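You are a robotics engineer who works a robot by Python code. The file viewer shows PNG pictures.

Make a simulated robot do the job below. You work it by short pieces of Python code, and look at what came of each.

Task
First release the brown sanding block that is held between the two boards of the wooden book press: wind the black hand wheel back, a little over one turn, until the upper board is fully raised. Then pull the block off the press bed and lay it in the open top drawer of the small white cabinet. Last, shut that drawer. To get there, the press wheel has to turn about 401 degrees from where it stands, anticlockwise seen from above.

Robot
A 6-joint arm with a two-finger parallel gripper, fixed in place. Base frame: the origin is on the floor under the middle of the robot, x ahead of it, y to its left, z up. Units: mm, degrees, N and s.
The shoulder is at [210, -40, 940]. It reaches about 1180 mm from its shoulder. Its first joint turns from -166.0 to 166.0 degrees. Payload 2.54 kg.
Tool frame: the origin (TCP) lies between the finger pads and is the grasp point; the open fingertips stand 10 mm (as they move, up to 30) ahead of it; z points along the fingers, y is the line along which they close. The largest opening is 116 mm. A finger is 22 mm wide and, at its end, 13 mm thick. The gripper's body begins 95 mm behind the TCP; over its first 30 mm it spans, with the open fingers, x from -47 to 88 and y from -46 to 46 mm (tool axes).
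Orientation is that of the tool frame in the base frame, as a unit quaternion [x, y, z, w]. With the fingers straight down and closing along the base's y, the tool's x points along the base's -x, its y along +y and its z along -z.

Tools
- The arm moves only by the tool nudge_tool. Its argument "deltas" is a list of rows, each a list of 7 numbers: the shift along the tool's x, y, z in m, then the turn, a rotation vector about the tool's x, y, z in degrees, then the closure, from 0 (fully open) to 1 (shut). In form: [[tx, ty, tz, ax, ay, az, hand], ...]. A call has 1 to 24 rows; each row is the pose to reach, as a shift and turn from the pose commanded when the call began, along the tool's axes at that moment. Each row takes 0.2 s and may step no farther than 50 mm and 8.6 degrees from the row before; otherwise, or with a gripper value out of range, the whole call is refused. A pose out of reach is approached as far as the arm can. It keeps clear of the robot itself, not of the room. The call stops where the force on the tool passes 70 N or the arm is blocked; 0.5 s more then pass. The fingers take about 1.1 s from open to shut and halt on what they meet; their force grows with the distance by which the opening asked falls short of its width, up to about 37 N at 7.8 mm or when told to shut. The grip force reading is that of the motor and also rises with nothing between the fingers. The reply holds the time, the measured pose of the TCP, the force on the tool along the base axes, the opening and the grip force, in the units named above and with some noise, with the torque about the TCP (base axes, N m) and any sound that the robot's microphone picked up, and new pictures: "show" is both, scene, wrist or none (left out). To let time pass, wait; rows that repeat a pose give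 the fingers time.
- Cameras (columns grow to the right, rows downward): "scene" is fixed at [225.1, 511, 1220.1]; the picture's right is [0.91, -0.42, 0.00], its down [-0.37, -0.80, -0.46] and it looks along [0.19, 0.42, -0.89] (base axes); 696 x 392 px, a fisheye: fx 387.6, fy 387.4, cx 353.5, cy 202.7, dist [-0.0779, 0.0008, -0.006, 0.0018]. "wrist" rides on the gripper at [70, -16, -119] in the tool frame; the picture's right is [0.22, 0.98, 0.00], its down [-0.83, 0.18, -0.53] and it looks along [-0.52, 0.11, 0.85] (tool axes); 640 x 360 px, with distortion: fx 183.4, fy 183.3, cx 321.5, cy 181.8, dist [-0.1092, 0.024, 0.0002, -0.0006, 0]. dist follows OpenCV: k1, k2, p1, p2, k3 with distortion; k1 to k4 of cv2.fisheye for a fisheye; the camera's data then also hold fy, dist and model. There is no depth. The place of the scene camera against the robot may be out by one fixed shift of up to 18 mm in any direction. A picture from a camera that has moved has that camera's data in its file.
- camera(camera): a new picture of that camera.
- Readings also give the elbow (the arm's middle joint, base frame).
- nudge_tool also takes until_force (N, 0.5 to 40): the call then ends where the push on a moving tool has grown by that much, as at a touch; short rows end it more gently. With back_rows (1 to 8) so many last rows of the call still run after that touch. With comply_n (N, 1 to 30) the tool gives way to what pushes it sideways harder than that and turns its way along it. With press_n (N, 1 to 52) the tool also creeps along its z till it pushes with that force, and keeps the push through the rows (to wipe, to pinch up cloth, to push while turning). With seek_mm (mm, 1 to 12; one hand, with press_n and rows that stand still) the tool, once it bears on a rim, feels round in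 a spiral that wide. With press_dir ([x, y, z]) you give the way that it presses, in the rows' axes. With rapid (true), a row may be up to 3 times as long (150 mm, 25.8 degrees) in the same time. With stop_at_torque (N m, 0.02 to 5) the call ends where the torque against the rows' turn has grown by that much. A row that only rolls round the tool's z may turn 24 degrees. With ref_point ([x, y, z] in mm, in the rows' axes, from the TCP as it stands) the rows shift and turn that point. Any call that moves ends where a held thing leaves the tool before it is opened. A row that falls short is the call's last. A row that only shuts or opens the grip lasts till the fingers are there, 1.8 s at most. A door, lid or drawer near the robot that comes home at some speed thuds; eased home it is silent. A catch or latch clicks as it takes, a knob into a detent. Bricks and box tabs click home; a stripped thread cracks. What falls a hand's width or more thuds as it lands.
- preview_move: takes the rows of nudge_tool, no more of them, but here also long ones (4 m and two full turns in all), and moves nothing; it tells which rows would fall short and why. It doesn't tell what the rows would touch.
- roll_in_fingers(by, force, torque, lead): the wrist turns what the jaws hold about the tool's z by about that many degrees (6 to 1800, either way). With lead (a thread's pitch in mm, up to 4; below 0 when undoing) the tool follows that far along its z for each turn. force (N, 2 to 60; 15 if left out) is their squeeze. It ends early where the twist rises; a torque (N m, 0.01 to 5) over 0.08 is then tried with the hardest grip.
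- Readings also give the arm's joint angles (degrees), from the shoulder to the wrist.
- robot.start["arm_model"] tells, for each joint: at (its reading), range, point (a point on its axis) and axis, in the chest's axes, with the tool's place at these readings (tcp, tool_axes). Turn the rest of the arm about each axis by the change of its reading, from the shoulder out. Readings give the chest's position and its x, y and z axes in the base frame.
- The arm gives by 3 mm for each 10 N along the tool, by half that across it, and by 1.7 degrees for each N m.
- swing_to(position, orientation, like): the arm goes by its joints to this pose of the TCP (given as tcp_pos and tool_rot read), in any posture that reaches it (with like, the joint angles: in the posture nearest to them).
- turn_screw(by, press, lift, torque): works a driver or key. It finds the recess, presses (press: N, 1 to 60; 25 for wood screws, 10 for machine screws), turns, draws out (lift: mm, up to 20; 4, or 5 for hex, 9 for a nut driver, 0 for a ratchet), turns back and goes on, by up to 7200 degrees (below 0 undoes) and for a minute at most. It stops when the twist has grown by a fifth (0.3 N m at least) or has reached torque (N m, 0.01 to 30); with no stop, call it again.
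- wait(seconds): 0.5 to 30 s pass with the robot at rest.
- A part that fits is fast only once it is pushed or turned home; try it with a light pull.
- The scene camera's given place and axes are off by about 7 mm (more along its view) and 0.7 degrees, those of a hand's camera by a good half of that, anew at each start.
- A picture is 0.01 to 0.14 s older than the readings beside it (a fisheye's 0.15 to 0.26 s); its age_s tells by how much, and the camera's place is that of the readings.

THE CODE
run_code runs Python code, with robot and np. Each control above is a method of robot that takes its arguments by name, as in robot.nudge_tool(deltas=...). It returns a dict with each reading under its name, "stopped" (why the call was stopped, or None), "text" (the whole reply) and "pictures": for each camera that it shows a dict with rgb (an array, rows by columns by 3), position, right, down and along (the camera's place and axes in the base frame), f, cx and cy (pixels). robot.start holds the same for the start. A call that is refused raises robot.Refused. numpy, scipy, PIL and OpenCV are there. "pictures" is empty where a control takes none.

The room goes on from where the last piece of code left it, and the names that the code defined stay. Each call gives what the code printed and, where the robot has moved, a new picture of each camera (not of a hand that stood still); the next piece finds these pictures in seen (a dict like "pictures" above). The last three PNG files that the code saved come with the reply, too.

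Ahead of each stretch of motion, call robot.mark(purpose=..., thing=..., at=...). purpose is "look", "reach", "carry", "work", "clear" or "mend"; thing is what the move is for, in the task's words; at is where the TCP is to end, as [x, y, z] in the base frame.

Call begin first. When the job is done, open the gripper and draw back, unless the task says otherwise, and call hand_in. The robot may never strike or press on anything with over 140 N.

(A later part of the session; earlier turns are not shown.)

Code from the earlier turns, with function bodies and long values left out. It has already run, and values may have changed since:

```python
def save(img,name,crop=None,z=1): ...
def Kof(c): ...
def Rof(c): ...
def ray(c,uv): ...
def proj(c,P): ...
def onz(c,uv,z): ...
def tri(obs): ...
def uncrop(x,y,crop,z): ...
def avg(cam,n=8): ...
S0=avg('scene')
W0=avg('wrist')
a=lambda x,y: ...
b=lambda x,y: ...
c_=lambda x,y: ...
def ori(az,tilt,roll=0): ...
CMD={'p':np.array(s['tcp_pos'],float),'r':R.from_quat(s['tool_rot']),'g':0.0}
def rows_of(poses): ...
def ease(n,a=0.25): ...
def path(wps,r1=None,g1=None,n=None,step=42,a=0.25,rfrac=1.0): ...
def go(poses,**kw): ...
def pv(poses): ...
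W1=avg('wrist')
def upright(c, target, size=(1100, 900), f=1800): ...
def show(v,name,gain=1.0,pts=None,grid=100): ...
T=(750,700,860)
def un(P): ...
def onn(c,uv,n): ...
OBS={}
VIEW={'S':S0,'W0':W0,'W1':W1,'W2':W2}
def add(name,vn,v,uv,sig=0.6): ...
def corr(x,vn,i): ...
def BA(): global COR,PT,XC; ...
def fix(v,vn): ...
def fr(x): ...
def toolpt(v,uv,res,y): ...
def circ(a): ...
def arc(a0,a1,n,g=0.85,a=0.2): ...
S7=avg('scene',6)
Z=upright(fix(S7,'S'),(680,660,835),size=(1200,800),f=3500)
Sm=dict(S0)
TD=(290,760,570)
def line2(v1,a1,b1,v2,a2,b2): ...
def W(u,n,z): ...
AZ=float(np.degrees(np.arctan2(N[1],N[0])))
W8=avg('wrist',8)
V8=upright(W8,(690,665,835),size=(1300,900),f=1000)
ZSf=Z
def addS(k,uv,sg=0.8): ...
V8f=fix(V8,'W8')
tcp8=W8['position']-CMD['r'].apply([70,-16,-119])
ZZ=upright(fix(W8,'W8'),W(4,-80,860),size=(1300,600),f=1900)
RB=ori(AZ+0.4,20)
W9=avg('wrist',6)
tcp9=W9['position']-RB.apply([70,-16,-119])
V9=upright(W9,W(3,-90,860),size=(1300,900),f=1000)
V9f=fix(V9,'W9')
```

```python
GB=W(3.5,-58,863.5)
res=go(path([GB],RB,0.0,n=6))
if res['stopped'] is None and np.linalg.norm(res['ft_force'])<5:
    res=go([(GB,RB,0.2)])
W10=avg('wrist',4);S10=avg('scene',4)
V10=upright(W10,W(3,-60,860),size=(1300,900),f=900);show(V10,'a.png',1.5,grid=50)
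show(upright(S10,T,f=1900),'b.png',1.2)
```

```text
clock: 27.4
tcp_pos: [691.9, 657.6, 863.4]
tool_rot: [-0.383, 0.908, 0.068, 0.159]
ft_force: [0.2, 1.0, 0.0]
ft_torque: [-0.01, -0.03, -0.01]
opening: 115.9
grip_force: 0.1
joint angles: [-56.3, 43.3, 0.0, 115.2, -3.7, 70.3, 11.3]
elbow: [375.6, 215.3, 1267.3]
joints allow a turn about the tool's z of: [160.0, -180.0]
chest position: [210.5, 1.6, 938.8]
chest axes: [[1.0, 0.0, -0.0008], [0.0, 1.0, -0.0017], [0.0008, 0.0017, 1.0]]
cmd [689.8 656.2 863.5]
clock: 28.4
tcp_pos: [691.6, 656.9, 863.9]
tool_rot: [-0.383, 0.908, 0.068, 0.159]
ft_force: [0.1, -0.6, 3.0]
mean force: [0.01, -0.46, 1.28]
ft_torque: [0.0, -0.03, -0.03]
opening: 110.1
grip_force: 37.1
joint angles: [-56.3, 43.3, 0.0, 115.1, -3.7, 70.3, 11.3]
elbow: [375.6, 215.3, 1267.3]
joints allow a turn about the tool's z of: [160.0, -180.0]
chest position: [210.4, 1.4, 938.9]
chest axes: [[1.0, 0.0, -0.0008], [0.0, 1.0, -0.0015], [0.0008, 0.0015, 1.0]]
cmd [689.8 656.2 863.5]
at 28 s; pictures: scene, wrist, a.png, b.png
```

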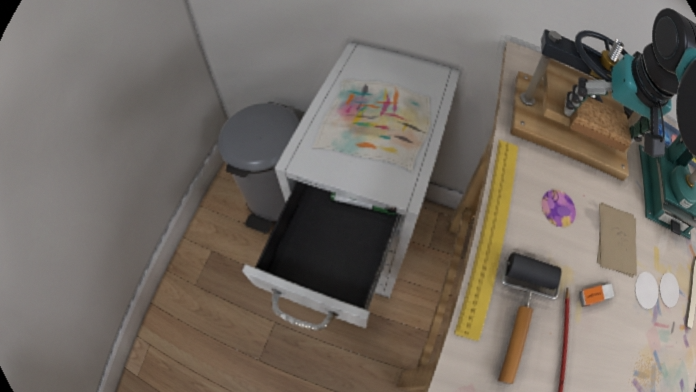

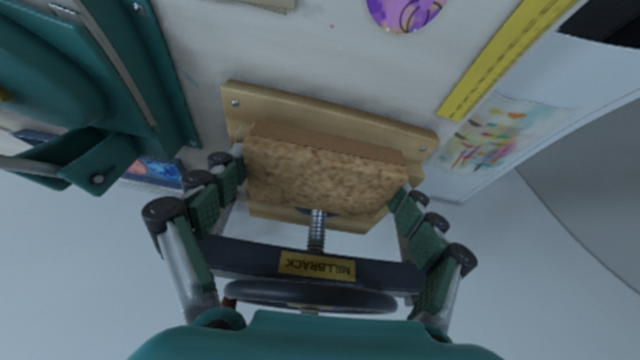

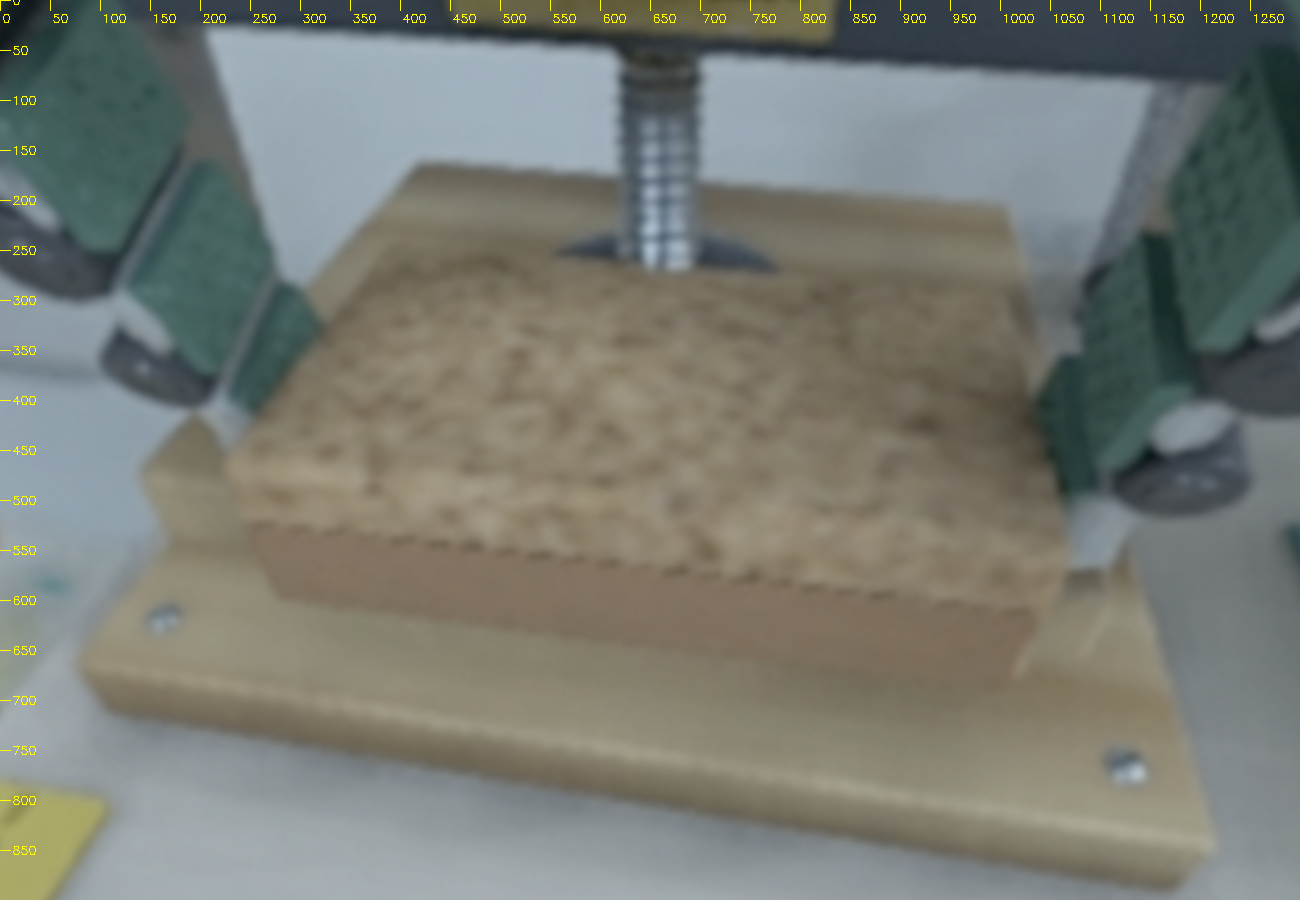

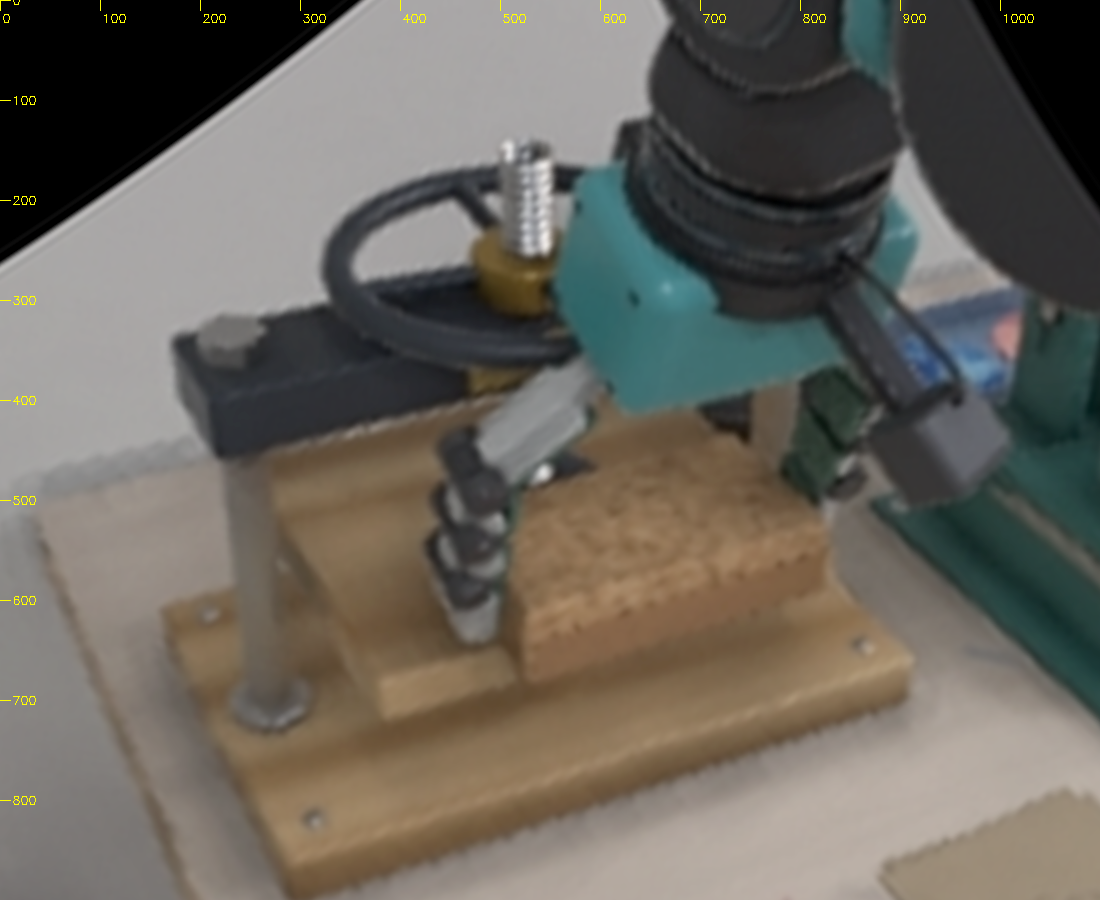

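```python
print('table near corner',un(onz(fix(W0,'W0'),c_(352,305),767)))
robot.mark(purpose='carry',thing='brown sanding block',at=[float(v) for v in W(-370,-250,546)])
ps=path([W(3,-100,868),W(-18,-160,872),W(-130,-220,872),W(-285,-248,835),W(-360,-254,740),W(-370,-255,665)],RB,0.2,step=36)
for p,r,g in ps: print(un(p))
pv(ps)
res=go(ps)
W11=avg('wrist',6);S11=avg('scene',6)
V11=upright(W11,W(-370,-260,560),size=(1300,1000),f=700);show(V11,'a.png',2,grid=50)
show(upright(S11,TD,size=(1100,1000),f=1900),'b.png',1.8,grid=50)
show(upright(S11,T,f=1900),'c.png',1.2)
```

```text
table near corner [-154.1 -496.5  767. ]
[  3.7 -64.2 864.2]
[  4.  -77.2 865.7]
[  3.3 -97.  867.7]
[  -1.5 -123.8  869.9]
[ -14.5 -154.6  871.7]
[ -37.5 -180.5  872.9]
[ -67.9 -199.   873.3]
[-102.9 -212.3  872.9]
[-139.6 -222.4  871.6]
[-176.  -230.7  868.8]
[-211.3 -237.5  863.5]
[-245.1 -242.9  854.3]
[-276.9 -247.   839.8]
[-306.2 -250.   819.1]
[-331.5 -252.1  792.6]
[-351.  -253.4  761.8]
[-362.6 -254.1  730.5]
[-367.2 -254.5  704.3]
[-368.9 -254.8  684.4]
[-369.6 -254.9  671.3]
[-369.9 -254.9  665. ]
every row is in reach
clock: 33.2
tcp_pos: [286.7, 777.7, 665.9]
tool_rot: [-0.383, 0.908, 0.068, 0.159]
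ft_force: [0.3, 0.6, -0.8]
ft_torque: [0.0, 0.02, 0.02]
opening: 110.1
grip_force: 36.7
joint angles: [-88.6, 57.8, 0.0, 135.0, -13.8, 75.4, 44.7]
elbow: [219.2, 336.7, 1180.5]
joints allow a turn about the tool's z of: [120.0, -210.0]
chest position: [210.1, 2.1, 938.9]
chest axes: [[1.0, 0.0, -0.0005], [0.0, 1.0, -0.0022], [0.0005, 0.0022, 1.0]]
cmd [285.4 777.6 665. ]
at 33 s; pictures: scene, wrist, a.png, b.png, c.png
```

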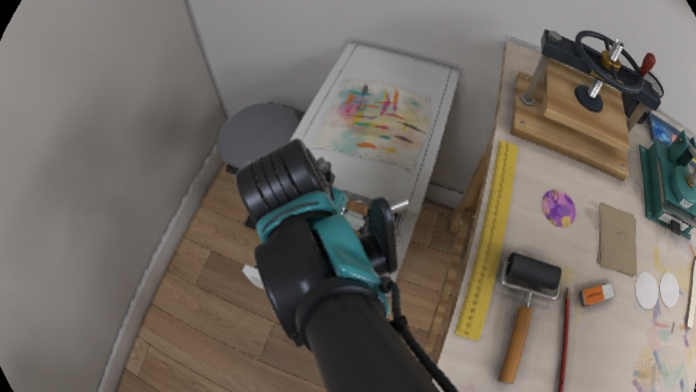

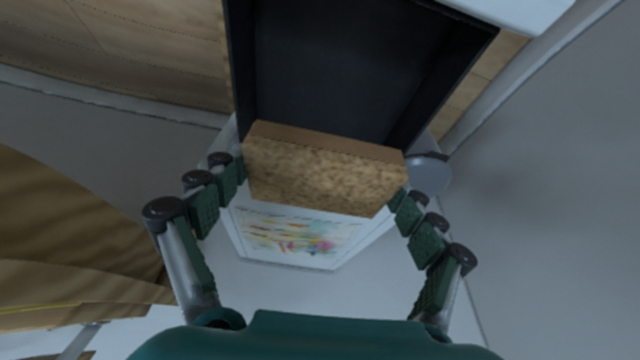

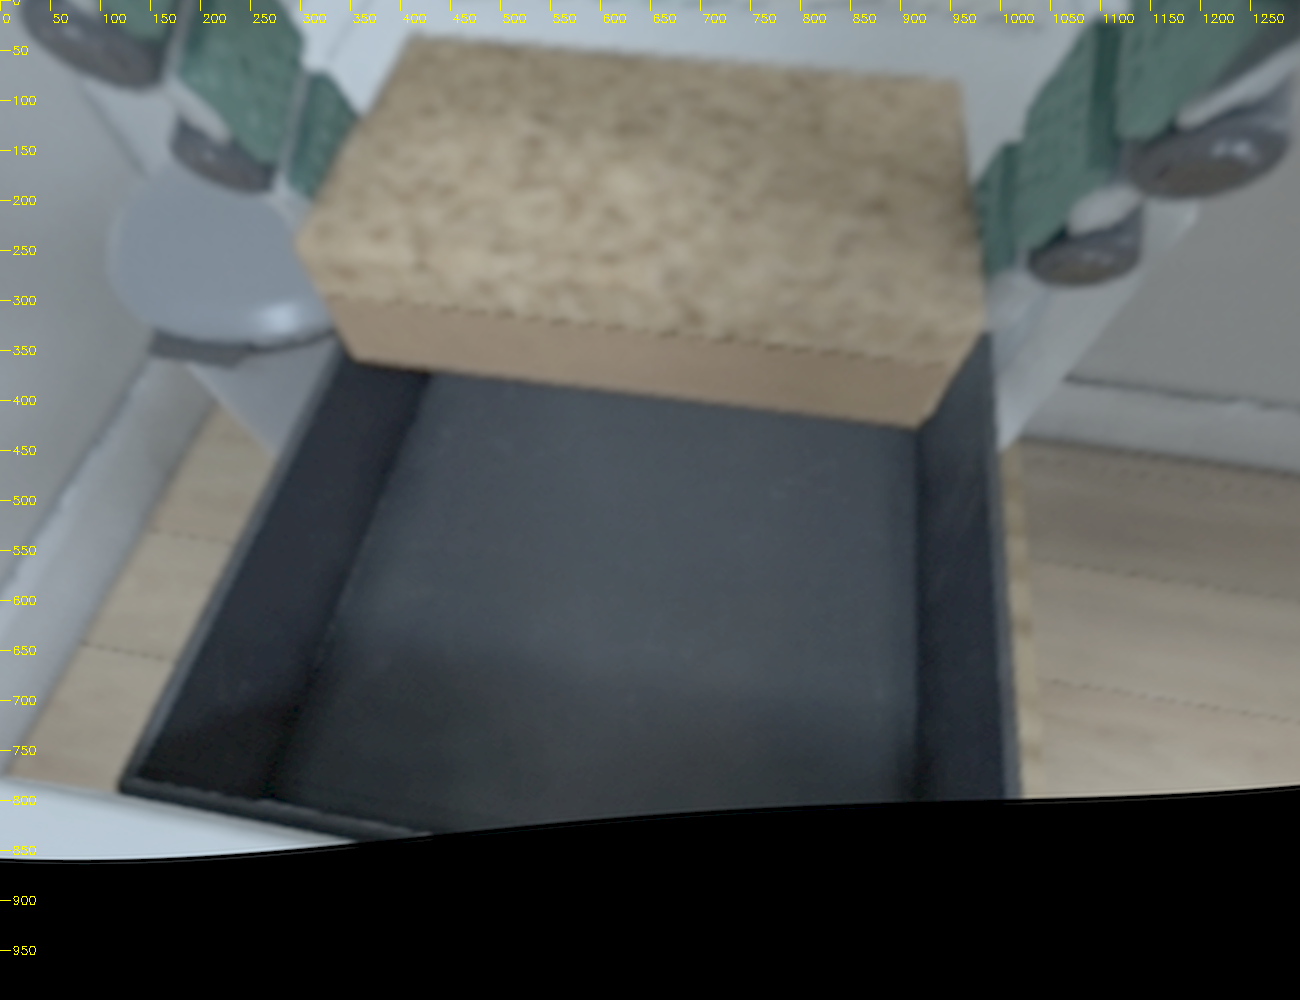

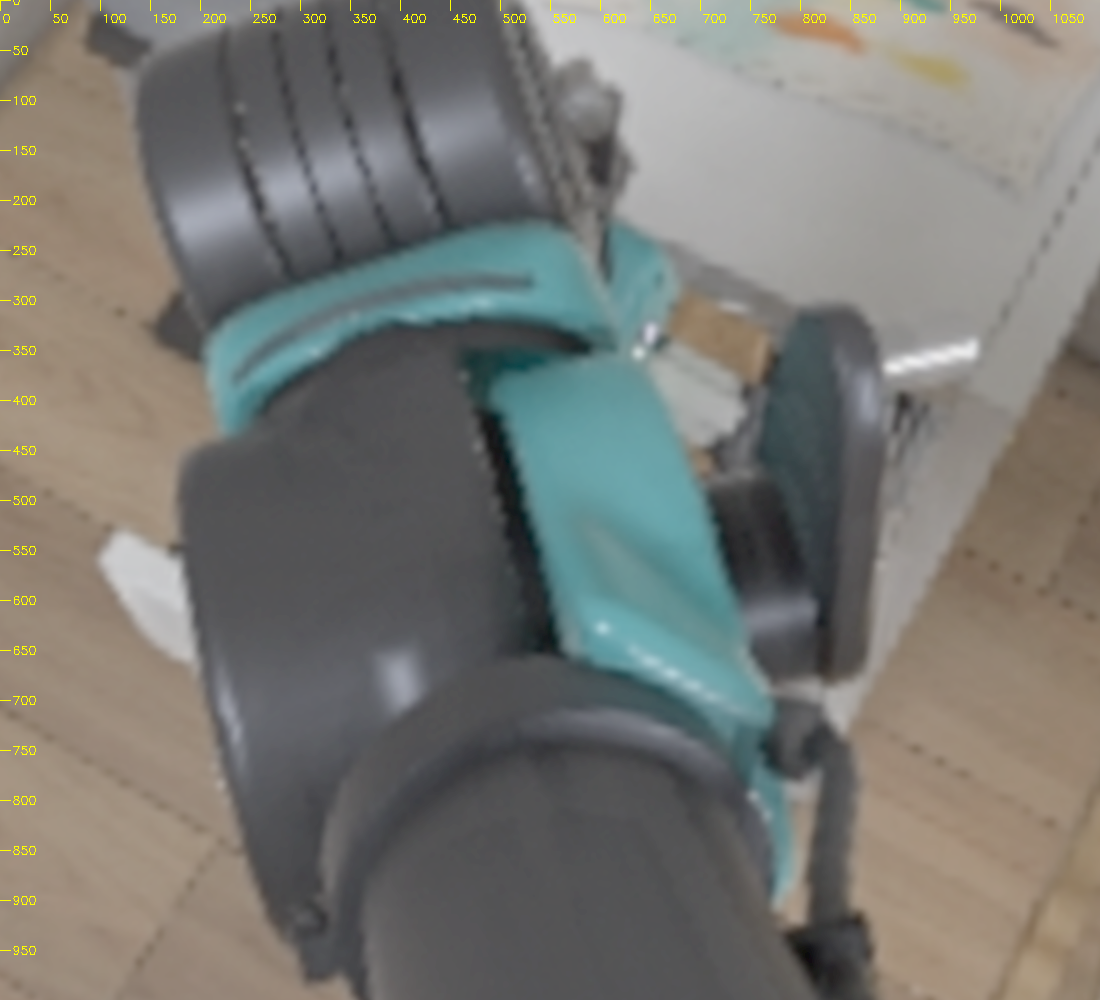

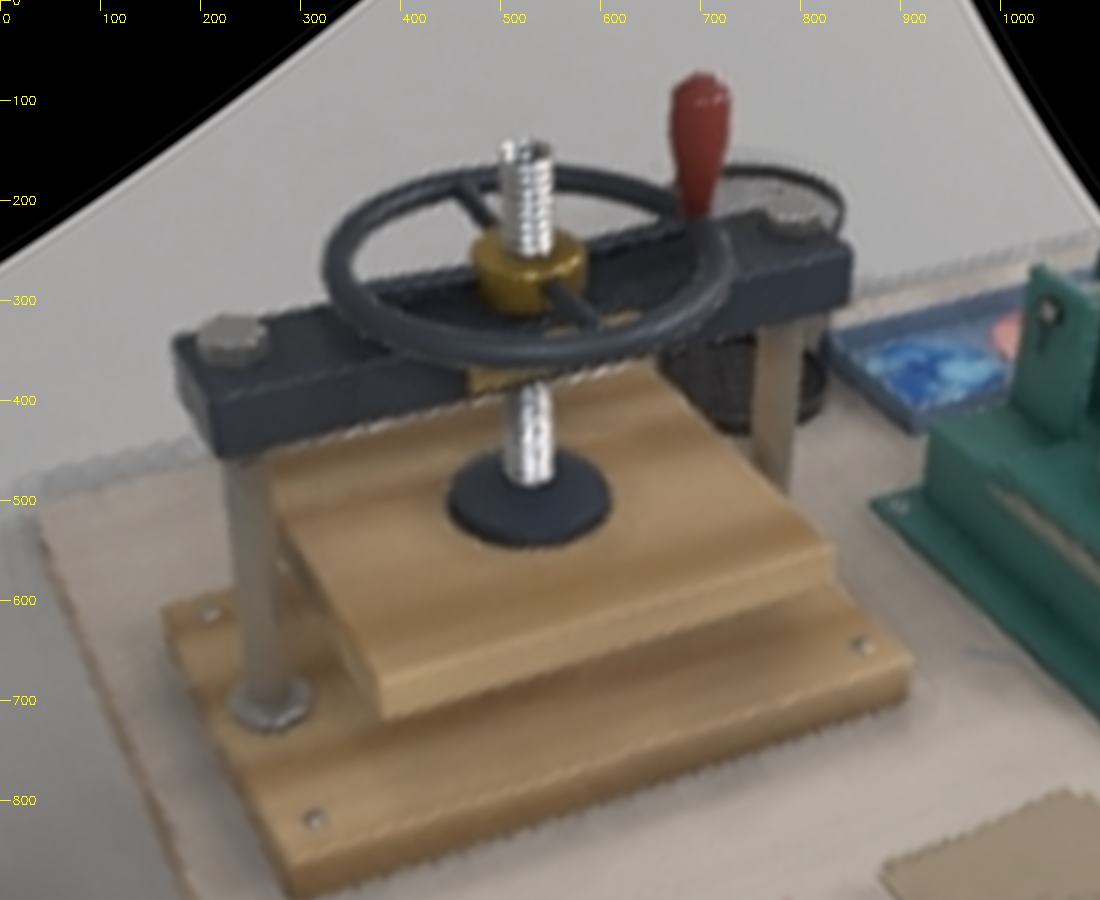

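```python
VIEW['W11']=W11
add('cabBL','W11',W11,(335,271),1);add('cabBR','W11',W11,(240,257),1)
OBS['cabBR']=[o for o in OBS['cabBR'] if o[0]!='W0']
BA()
V11f=fix(V11,'W11');W11f=fix(W11,'W11')
DS=upright(fix(Sm,'S'),TD,size=(1100,1000),f=1900);D1=upright(fix(W1,'W1'),(340,800,570),size=(1100,800),f=1500)
print('cab',un(PT['cabBL']),un(PT['cabBR']),un(PT['cabFL']))
print('floor L',line2(V11f,(270,790),(430,375),D1,(180,393),(520,275)))
print('wall top L',line2(V11f,(140,775),(340,355),D1,(125,318),(490,207)))
for z in (515,525,535): print(z,'floor L',un(onz(V11f,(270,790),z)),un(onz(V11f,(430,375),z)),'R',un(onz(V11f,(914,790),z)),un(onz(V11f,(918,435),z)))
for z in (565,575,585): print(z,'top L',un(onz(V11f,(140,775),z)),un(onz(V11f,(340,355),z)),'R',un(onz(V11f,(1005,790),z)),un(onz(V11f,(988,340),z)))
for z in (600,): print('front inner edge',un(onz(V11f,(5,777),z)),un(onz(V11f,(350,842),z)),'corner',un(onz(W11f,(537,37),z)))
tcp11=W11['position']-RB.apply([70,-16,-119]);print(un(tcp11))
# knuckle extent, assuming they lie near tool x=+5
for uv in [(141,212),(478,262),(182,178),(457,228)]:
    p=RB.inv().apply(W11f['position']-tcp11);d=RB.inv().apply(ray(W11f,uv));print(uv,p+d*(11-p[0])/d[0])
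```

```text
cost 28.110079484273275 n 543 scene [-10.65, 1.42, 2.94, 0.21, 0.38, -0.0] wrist [-0.35, -0.23, 1.73, 0.1, 0.4, -0.1]
S [0.0, 0.0, -0.0, 0.0, 0.0, 0.0]
W0 [-0.16, 0.2, -0.02, 0.03, 0.02, 0.04]
W1 [-0.21, 0.26, 0.06, 0.08, 0.09, 0.02]
W2 [0.12, -0.12, 0.3, 0.02, 0.02, -0.03]
W3 [0.09, -0.33, 0.11, -0.03, -0.01, -0.01]
W4 [-0.95, -0.08, -0.23, -0.01, 0.02, 0.03]
W7 [0.23, -0.22, 0.31, -0.04, -0.04, 0.02]
W8 [1.0, 0.88, 0.56, 0.05, -0.07, -0.0]
W9 [-0.08, -0.54, -1.81, -0.08, 0.0, 0.01]
W11 [0.11, 0.04, -0.06, -0.01, -0.0, -0.01]
cab [-509.6  215.5  623.1] [-229.7  214.7  622.5] [-510.4 -179.9  622.4]
floor L [array([-476.7, -357.2,  513.5]), array([-472.3, -197.3,  522.3])]
wall top L [array([-480.7, -359.7,  569.4]), array([-480.4, -227.1,  568.9])]
515 floor L [-476.  -357.2  515. ] [-476.  -192.1  515. ] R [-276.4 -324.9  515. ] [-272.9 -190.2  515. ]
525 floor L [-470.8 -357.3  525. ] [-470.9 -199.2  525. ] R [-279.7 -326.4  525. ] [-276.3 -197.4  525. ]
535 floor L [-465.7 -357.4  535. ] [-465.7 -206.3  535. ] R [-283.  -327.9  535. ] [-279.7 -204.6  535. ]
565 top L [-483.8 -359.7  565. ] [-483.  -224.3  565. ] R [-270.6 -328.8  565. ] [-265.7 -183.   565. ]
575 top L [-476.8 -359.7  575. ] [-476.1 -231.5  575. ] R [-275.  -330.5  575. ] [-270.4 -192.5  575. ]
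585 top L [-469.9 -359.8  585. ] [-469.2 -238.8  585. ] R [-279.5 -332.2  585. ] [-275.1 -202.   585. ]
front inner edge [-486.4 -364.6  600. ] [-412.8 -364.7  600. ] corner [-489.7 -365.2  600. ]
[-370.9 -255.3  665.1]
(141, 212) [ 11.  -74.9 -68.5]
(478, 262) [ 11.   75.5 -69.6]
(182, 178) [ 11.  -74.5 -42.6]
(457, 228) [ 11.   79.7 -45.9]
at 33 s; pictures: none, as the robot has not moved
```

```python
robot.mark(purpose='carry',thing='brown sanding block',at=[float(v) for v in W(-372,-233,537)])
res=go(path([W(-371,-237,605),W(-372,-233,553)],RB,0.2,step=24))
if res['stopped'] is None and np.linalg.norm(res['ft_force'])<5:
    res=go([(W(-372,-233,z),RB,0.2) for z in np.arange(549,522,-4.)],until_force=4)
W12=avg('wrist',4)
V12=upright(W12,W(-370,-240,530),size=(1300,1000),f=700);show(V12,'a.png',2,grid=50)
print(un(res['tcp_pos']))
```

```text
clock: 35.1
tcp_pos: [302.0, 795.4, 554.2]
tool_rot: [-0.383, 0.908, 0.068, 0.159]
ft_force: [-0.1, 0.2, 0.0]
ft_torque: [0.02, 0.01, -0.02]
opening: 110.1
grip_force: 37.1
joint angles: [-87.5, 70.4, 0.0, 139.8, -13.5, 75.1, 43.6]
elbow: [229.4, 380.5, 1089.6]
joints allow a turn about the tool's z of: [120.0, -210.0]
chest position: [210.9, 1.4, 938.4]
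chest axes: [[1.0, 0.0, -0.0005], [0.0, 1.0, -0.0023], [0.0005, 0.0023, 1.0]]
cmd [299.4 794.6 553. ]
clock: 36.8
tcp_pos: [300.9, 794.1, 540.3]
tool_rot: [-0.383, 0.908, 0.068, 0.159]
ft_force: [0.8, -1.0, 0.5]
ft_torque: [0.02, 0.02, -0.01]
opening: 110.1
grip_force: 36.6
joint angles: [-87.6, 71.9, 0.0, 140.8, -13.6, 75.1, 43.6]
elbow: [228.5, 382.3, 1077.9]
joints allow a turn about the tool's z of: [120.0, -210.0]
chest position: [210.8, 1.4, 938.4]
chest axes: [[1.0, 0.0, -0.0005], [0.0, 1.0, -0.0023], [0.0005, 0.0023, 1.0]]
stopped in row 6: the force on the tool changed by as much as was asked; the commanded pose now lies on the row's line, as far along as the tool got
cmd [300.9 794.1 540.3]
[-370.5 -232.3  540.3]
at 37 s; pictures: scene, wrist, a.png
```

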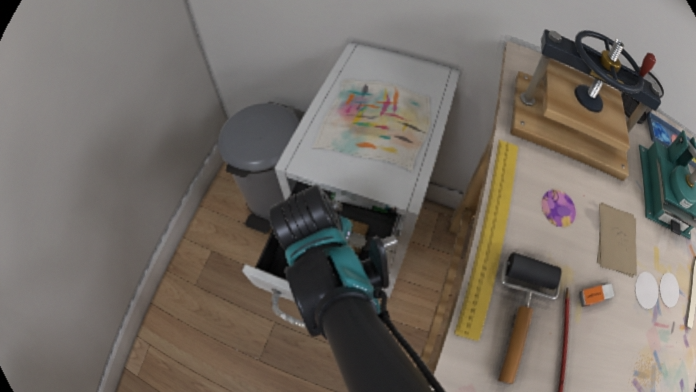

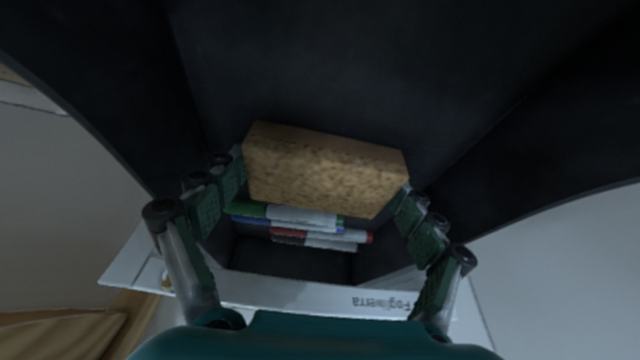

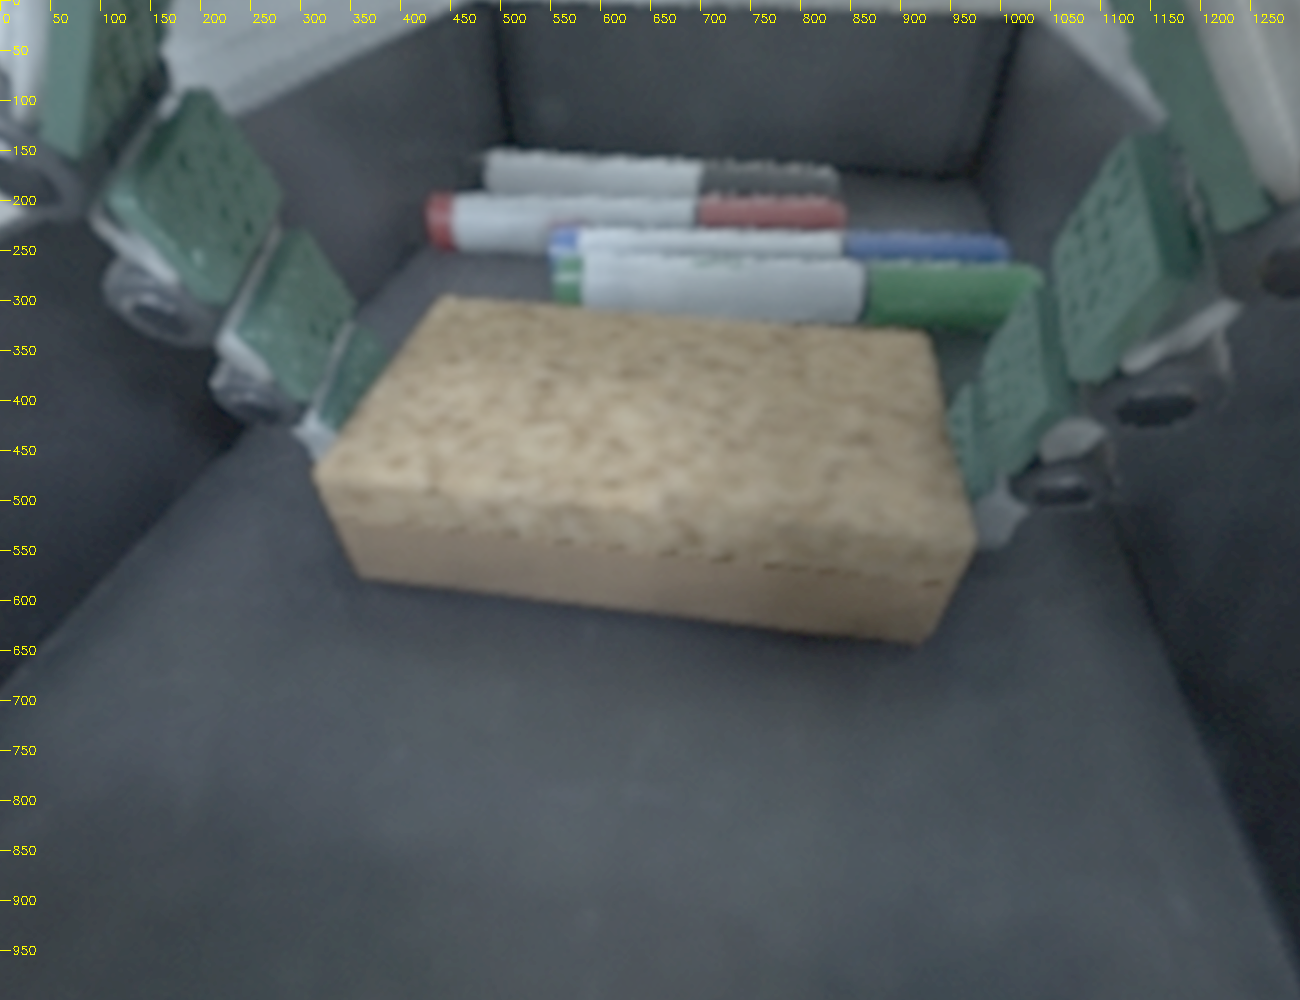

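```python
CMD['r']=RB;CMD['p']=W(-372,-233,539.5)
p0=CMD['p'].copy()
robot.mark(purpose='clear',thing='brown sanding block',at=[float(v) for v in W(-372,-240,600)])
res=go([(p0,RB,0.0)])
RP=ori(AZ+0.4,35)
ps=path([W(-372,-236,590),W(-372,-270,655),W(-372,-350,678),W(-372,-425,655),W(-372,-447,622)],RB,0.0,step=30)
n=len(ps);k0=next(i for i,(p,r,g) in enumerate(ps) if p[2]>605)
ps=[(p,ori(AZ+0.4,20+15*float(np.clip((i-k0)/(n-2-k0),0,1))),float(np.clip((i-k0+1)/6,0,0.97))) for i,(p,r,g) in enumerate(ps)]
for p,r,g in ps: print(un(p),round(g,2))
pv(ps+[(W(-372,-410,596),RP,.97),(W(-372,-200,596),RP,.97)])
robot.mark(purpose='reach',thing='top drawer of the small white cabinet',at=[float(v) for v in W(-372,-410,596)])
res=go(ps)
W13=avg('wrist',6);S13=avg('scene',6)
V13=upright(W13,W(-370,-340,560),size=(1300,1000),f=800);show(V13,'a.png',1.6,grid=50)
show(upright(fix(S13,'S'),TD,size=(1100,1000),f=1900),'b.png',1.6,grid=50)
```

```text
clock: 37.6
tcp_pos: [301.0, 794.3, 540.1]
tool_rot: [-0.383, 0.908, 0.068, 0.159]
ft_force: [0.2, -0.3, 0.4]
mean force: [0.07, -0.14, 0.38]
ft_torque: [-0.04, -0.01, -0.01]
opening: 116.1
grip_force: 0.1
joint angles: [-87.6, 72.0, 0.0, 140.7, -13.5, 75.2, 43.6]
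elbow: [228.5, 382.3, 1077.9]
joints allow a turn about the tool's z of: [120.0, -210.0]
chest position: [210.8, 1.4, 938.4]
chest axes: [[1.0, 0.0, -0.0005], [0.0, 1.0, -0.0023], [0.0005, 0.0023, 1.0]]
cmd [299.4 794.6 539.5]
[-371.9 -232.9  546.1] 0.0
[-371.9 -233.1  561. ] 0.0
[-371.9 -235.   584.4] 0.0
[-371.9 -242.5  613.6] 0.17
[-371.9 -256.5  640.3] 0.33
[-371.9 -277.2  660.5] 0.5
[-371.9 -303.7  672.4] 0.67
[-371.9 -333.9  677.5] 0.83
[-371.9 -365.5  677.3] 0.97
[-371.9 -395.9  671.7] 0.97
[-371.9 -421.2  658.3] 0.97
[-371.9 -436.   641.1] 0.97
[-371.9 -443.7  627.9] 0.97
[-371.9 -446.9  622. ] 0.97
every row is in reach
clock: 41.4
tcp_pos: [152.6, 642.2, 622.8]
tool_rot: [-0.373, 0.878, 0.119, 0.275]
ft_force: [-0.3, -0.1, 0.4]
ft_torque: [0.01, 0.0, 0.01]
opening: 4.1
grip_force: 0.2
joint angles: [-105.0, 55.0, 0.0, 160.1, -30.8, 72.6, 63.7]
elbow: [116.9, 312.7, 1196.3]
joints allow a turn about the tool's z of: [100.0, -230.0]
chest position: [210.1, 2.0, 940.9]
chest axes: [[1.0, 0.0, -0.0003], [0.0, 1.0, -0.0018], [0.0003, 0.0018, 1.0]]
cmd [149.4 642.1 622. ]
at 41 s; pictures: scene, wrist, a.png, b.png
```

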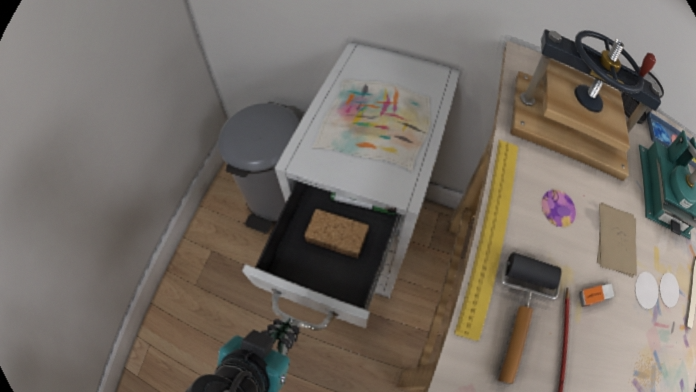

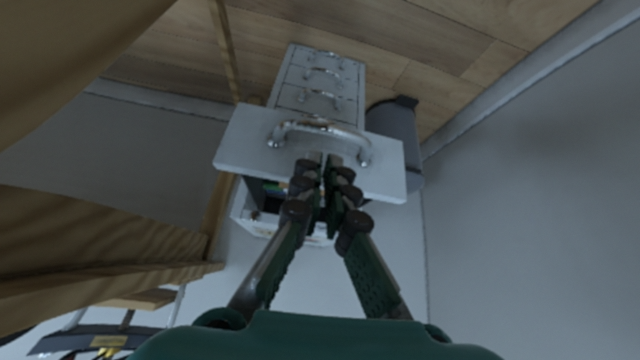

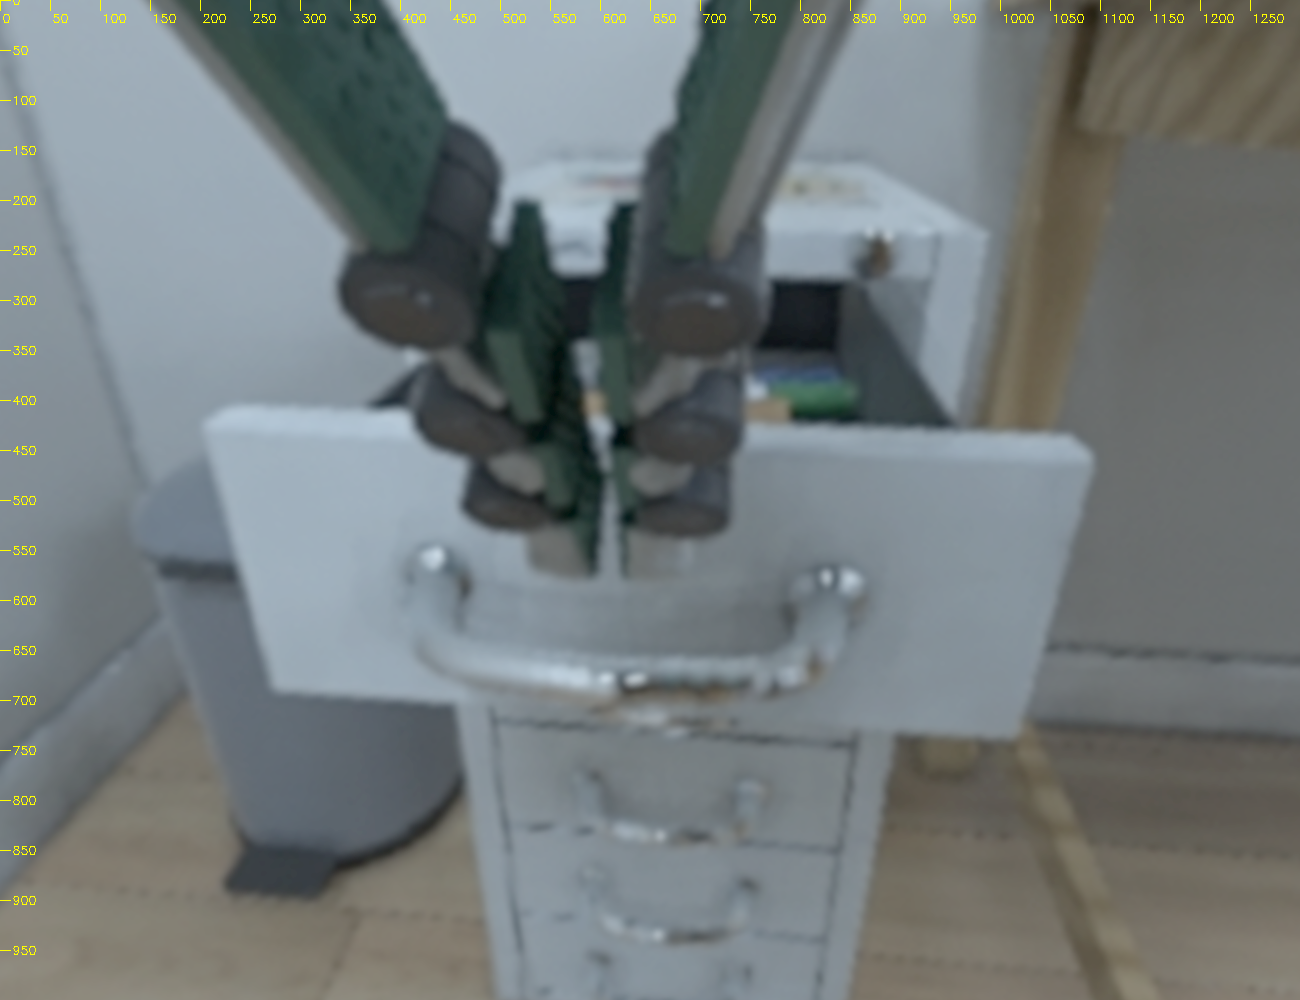

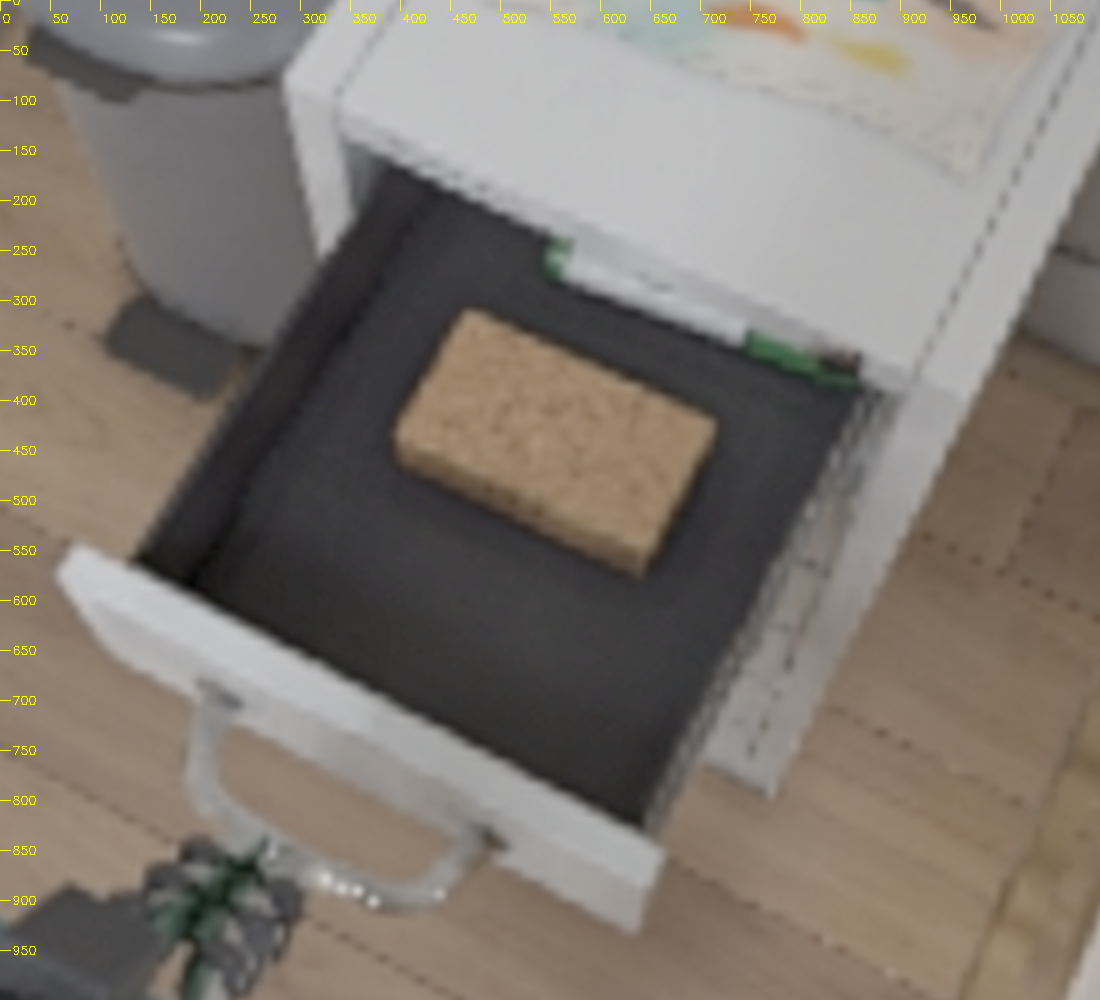

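```python
VIEW['W13']=W13
DSn=upright(fix(S13,'S'),TD,size=(1100,1000),f=1900);Rs=COR['S'][1].copy()
for k,u,v in [('dTLo',(56,574),(203,425)),('dTRi',(667,852),(1075,435)),('dBL',(111,657),(272,690)),('dBR',(637,934),(1019,738)),('hL',(219,695),(437,567)),('hR',(484,837),(830,590)),('cabFR2',(968,397),(989,234))]:
    OBS.setdefault(k,[]).append(('S',Rs.T@ray(DSn,u),0.8));add(k,'W13',V13,v,0.8)
add('cabBR','W13',V13,(868,163),1)
BA()
for k in ['dTLo','dTRi','dBL','dBR','hL','hR','cabFR2','cabFL','cabBR','cabBL']: print(k,un(PT[k]))
V13f=fix(V13,'W13')
print('bar',un(onz(V13f,(620,680),PT['hL'][2])))
print('rail lower edge',un(onn(V13f,(800,281),-181)),'2nd drawer',un(onn(V13f,(497,723),-181)),un(onn(V13f,(853,745),-181)))
tcp13=W13['position']-RP.apply([70,-16,-119]);print(un(tcp13))
for uv in [(595,577),(625,577)]:
    p=RP.inv().apply(V13f['position']-tcp13);d=RP.inv().apply(ray(V13f,uv));print(uv,p+d*(9-p[0])/d[0])
```

```text
cost 29.87792967047898 n 594 scene [-10.6, 2.55, 3.89, 0.13, 0.45, -0.04] wrist [-0.53, -0.21, 2.21, 0.09, 0.48, -0.13]
S [-0.0, -0.0, 0.0, -0.0, -0.0, 0.0]
W0 [-0.16, 0.11, -0.02, 0.02, 0.02, 0.02]
W1 [-0.17, 0.11, 0.07, 0.08, 0.1, -0.0]
W2 [0.13, -0.13, 0.3, 0.02, 0.03, -0.04]
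W3 [0.08, -0.34, 0.11, -0.03, -0.01, -0.01]
W4 [-1.01, -0.01, -0.23, -0.01, 0.02, 0.03]
W7 [0.21, -0.18, 0.31, -0.03, -0.04, 0.02]
W8 [0.94, 0.78, 0.52, 0.05, -0.07, -0.01]
W9 [-0.09, -0.54, -1.73, -0.08, 0.0, 0.01]
W11 [0.17, -0.05, -0.11, -0.02, 0.0, -0.03]
W13 [-0.01, 0.28, 0.04, 0.0, -0.03, 0.1]
dTLo [-490.6 -378.1  596.6]
dTRi [-258.1 -366.9  597.1]
dBL [-489.3 -381.   507.2]
dBR [-258.  -381.   505.4]
hL [-428.7 -382.8  557.5]
hR [-319.2 -383.8  556.5]
cabFR2 [-233.4 -180.6  619.9]
cabFL [-511.4 -179.5  621.7]
cabBR [-229.2  215.   621.4]
cabBL [-509.8  215.   623. ]
bar [-371.5 -426.9  557.5]
rail lower edge [-314.5 -181.   597.3] 2nd drawer [-486.  -181.   310.3] [-257.3 -181.   309.9]
[-369.2 -446.4  620.8]
(595, 577) [ 9.   5.3 29.3]
(625, 577) [ 9.  -0.7 28.7]
at 41 s; pictures: none, as the robot has not moved
```

```python
robot.mark(purpose='work',thing='top drawer of the small white cabinet',at=[float(v) for v in W(-372,-205,604)])
L=[(-442,616),(-432,608),(-422,604.5),(-413,604),(-405,604),(-395,604),(-382,604),(-366,604),(-348,604),(-329,604),(-310,604),(-291,604),(-273,604),(-257,604),(-244,604),(-234,604),(-227,604)]
ps=[(W(-373.5+(n+400)*0.008,n,z),RP,0.97) for n,z in L]
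res=go(ps)
print(un(res['tcp_pos']))
if res['stopped'] is None and np.linalg.norm(res['ft_force'])<20:
    res=go([(W(-372,n,604),RP,0.97) for n in np.arange(-223,-186,4.)],until_force=9)
    print(un(res['tcp_pos']))
W14=avg('wrist',6);S14=avg('scene',6)
V14=upright(W14,W(-370,-181,570),size=(1300,900),f=600);show(V14,'a.png',1.4,grid=50)
show(upright(fix(S14,'S'),W(-370,-181,590),size=(1100,800),f=2200),'b.png',1.2,grid=50)
```

```text
clock: 45.2
tcp_pos: [306.1, 800.4, 603.8]
tool_rot: [-0.373, 0.879, 0.118, 0.274]
ft_force: [-1.9, -1.0, -0.9]
ft_torque: [-0.08, 0.1, -0.08]
opening: 4.1
grip_force: 0.5
joint angles: [-90.0, 65.3, 0.0, 143.9, -25.6, 65.6, 49.6]
elbow: [208.8, 363.9, 1123.7]
joints allow a turn about the tool's z of: [120.0, -220.0]
chest position: [210.2, 2.5, 940.9]
chest axes: [[1.0, 0.0, -0.0004], [0.0, 1.0, -0.0022], [0.0004, 0.0022, 1.0]]
cmd [303.6 799.  604. ]
[-371.2 -224.2  603.8]
clock: 47.2
tcp_pos: [320.8, 814.2, 604.9]
tool_rot: [-0.373, 0.878, 0.118, 0.274]
ft_force: [-0.5, -1.2, -0.5]
ft_torque: [-0.04, 0.03, 0.01]
opening: 4.1
grip_force: 0.0
joint angles: [-88.9, 66.4, 0.0, 141.9, -25.3, 65.0, 48.6]
elbow: [215.2, 368.6, 1116.2]
joints allow a turn about the tool's z of: [120.0, -220.0]
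chest position: [210.2, 2.5, 940.9]
chest axes: [[1.0, -0.0001, -0.0005], [0.0001, 1.0, -0.0023], [0.0005, 0.0023, 1.0]]
heard: click
stopped in row 8: the force on the tool changed by as much as was asked; the commanded pose now lies on the row's line, as far along as the tool got
cmd [320.8 814.2 604.9]
[-370.4 -204.   604.9]
at 47 s; pictures: scene, wrist, a.png, b.png
```

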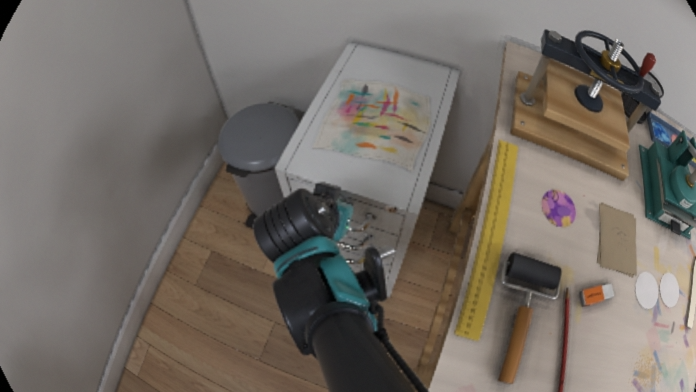

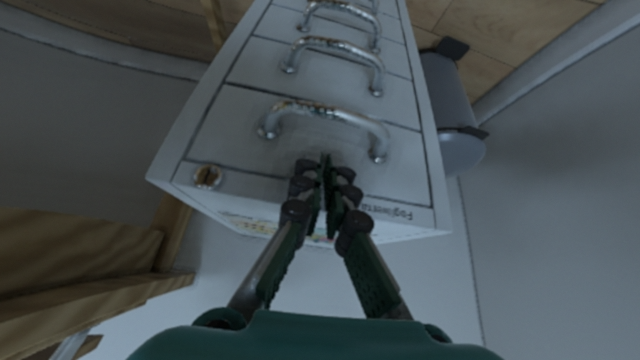

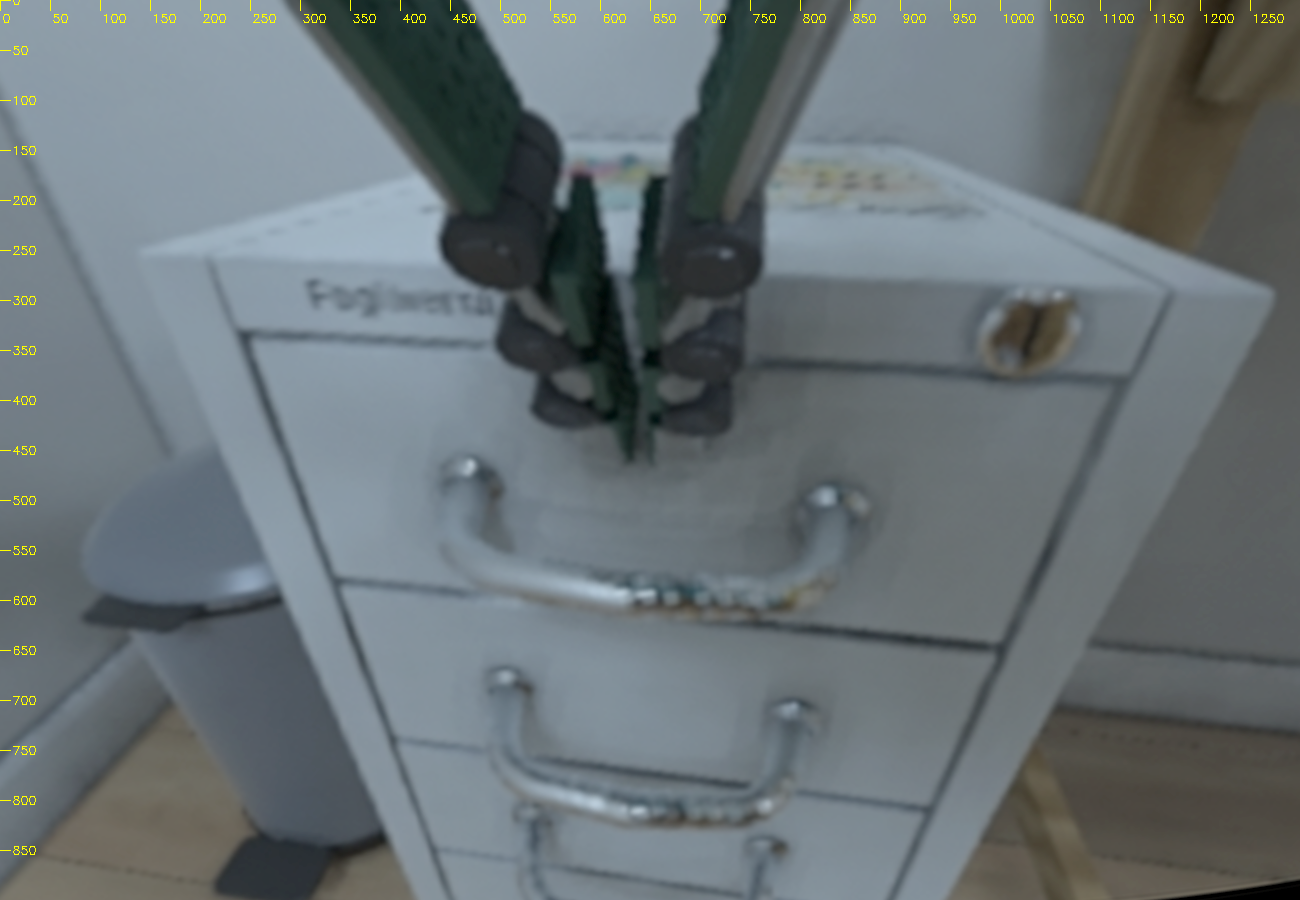

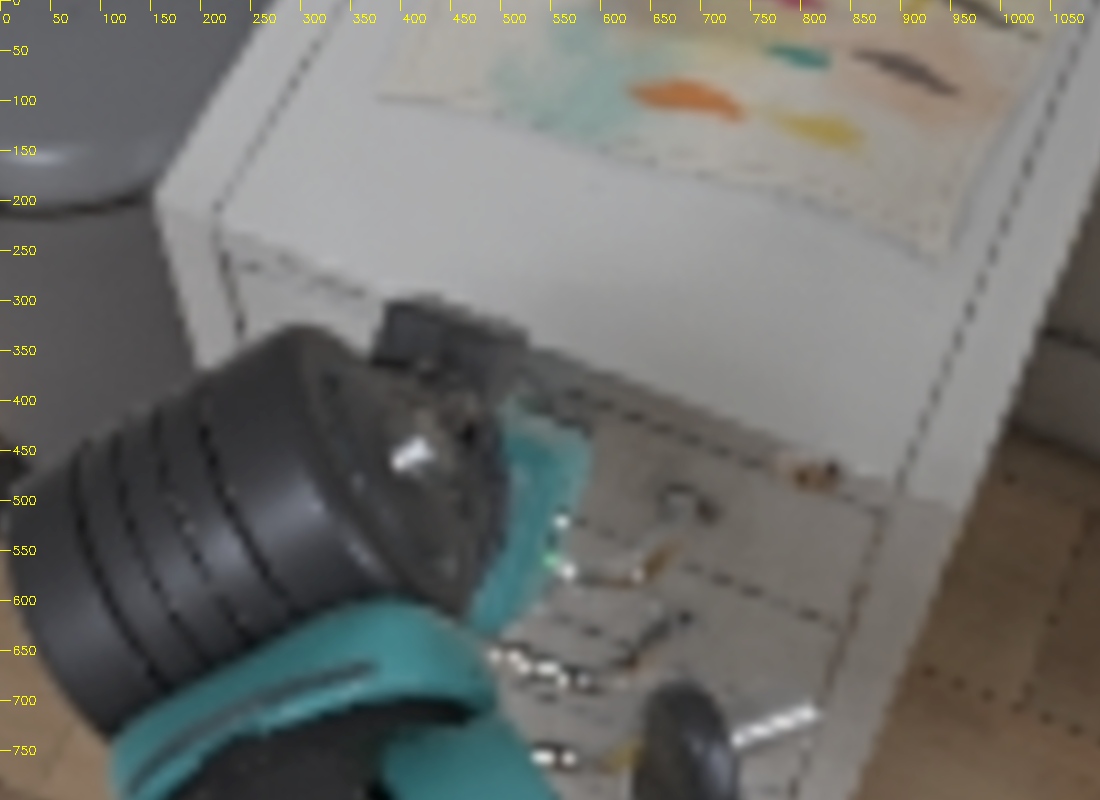

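```python
CMD['r']=RP;CMD['p']=W(-372,-205,604)
robot.mark(purpose='clear',thing='top drawer of the small white cabinet',at=[float(v) for v in W(-372,-400,730)])
ps=path([W(-372,-400,730)],RP,0.0,step=32)
ps=[(p,r,float(np.clip(0.97-(i-1)*0.2,0,0.97))) for i,(p,r,g) in enumerate(ps)]
res=go(ps)
W15=avg('wrist',4);S15=avg('scene',6)
save(np.concatenate([S0['rgb'],S15['rgb']],0),'a.png',None,1.6)
VS15=upright(S15,T,f=1900);show(VS15,'b.png',1.2)
show(upright(W15,W(-370,-181,570),size=(1200,900),f=900),'c.png',1.4)
```

```text
clock: 49.5
tcp_pos: [183.4, 676.4, 730.0]
tool_rot: [-0.371, 0.879, 0.117, 0.277]
ft_force: [0.2, 0.8, -0.1]
ft_torque: [0.03, -0.04, 0.01]
opening: 115.7
grip_force: 0.1
joint angles: [-101.5, 43.9, 0.0, 146.5, -30.2, 71.0, 60.8]
elbow: [148.9, 259.6, 1263.3]
joints allow a turn about the tool's z of: [110.0, -230.0]
chest position: [210.1, 2.0, 940.9]
chest axes: [[1.0, 0.0, -0.0003], [0.0, 1.0, -0.0017], [0.0003, 0.0017, 1.0]]
cmd [182.4 675.6 730. ]
at 50 s; pictures: scene, wrist, a.png, b.png, c.png
```

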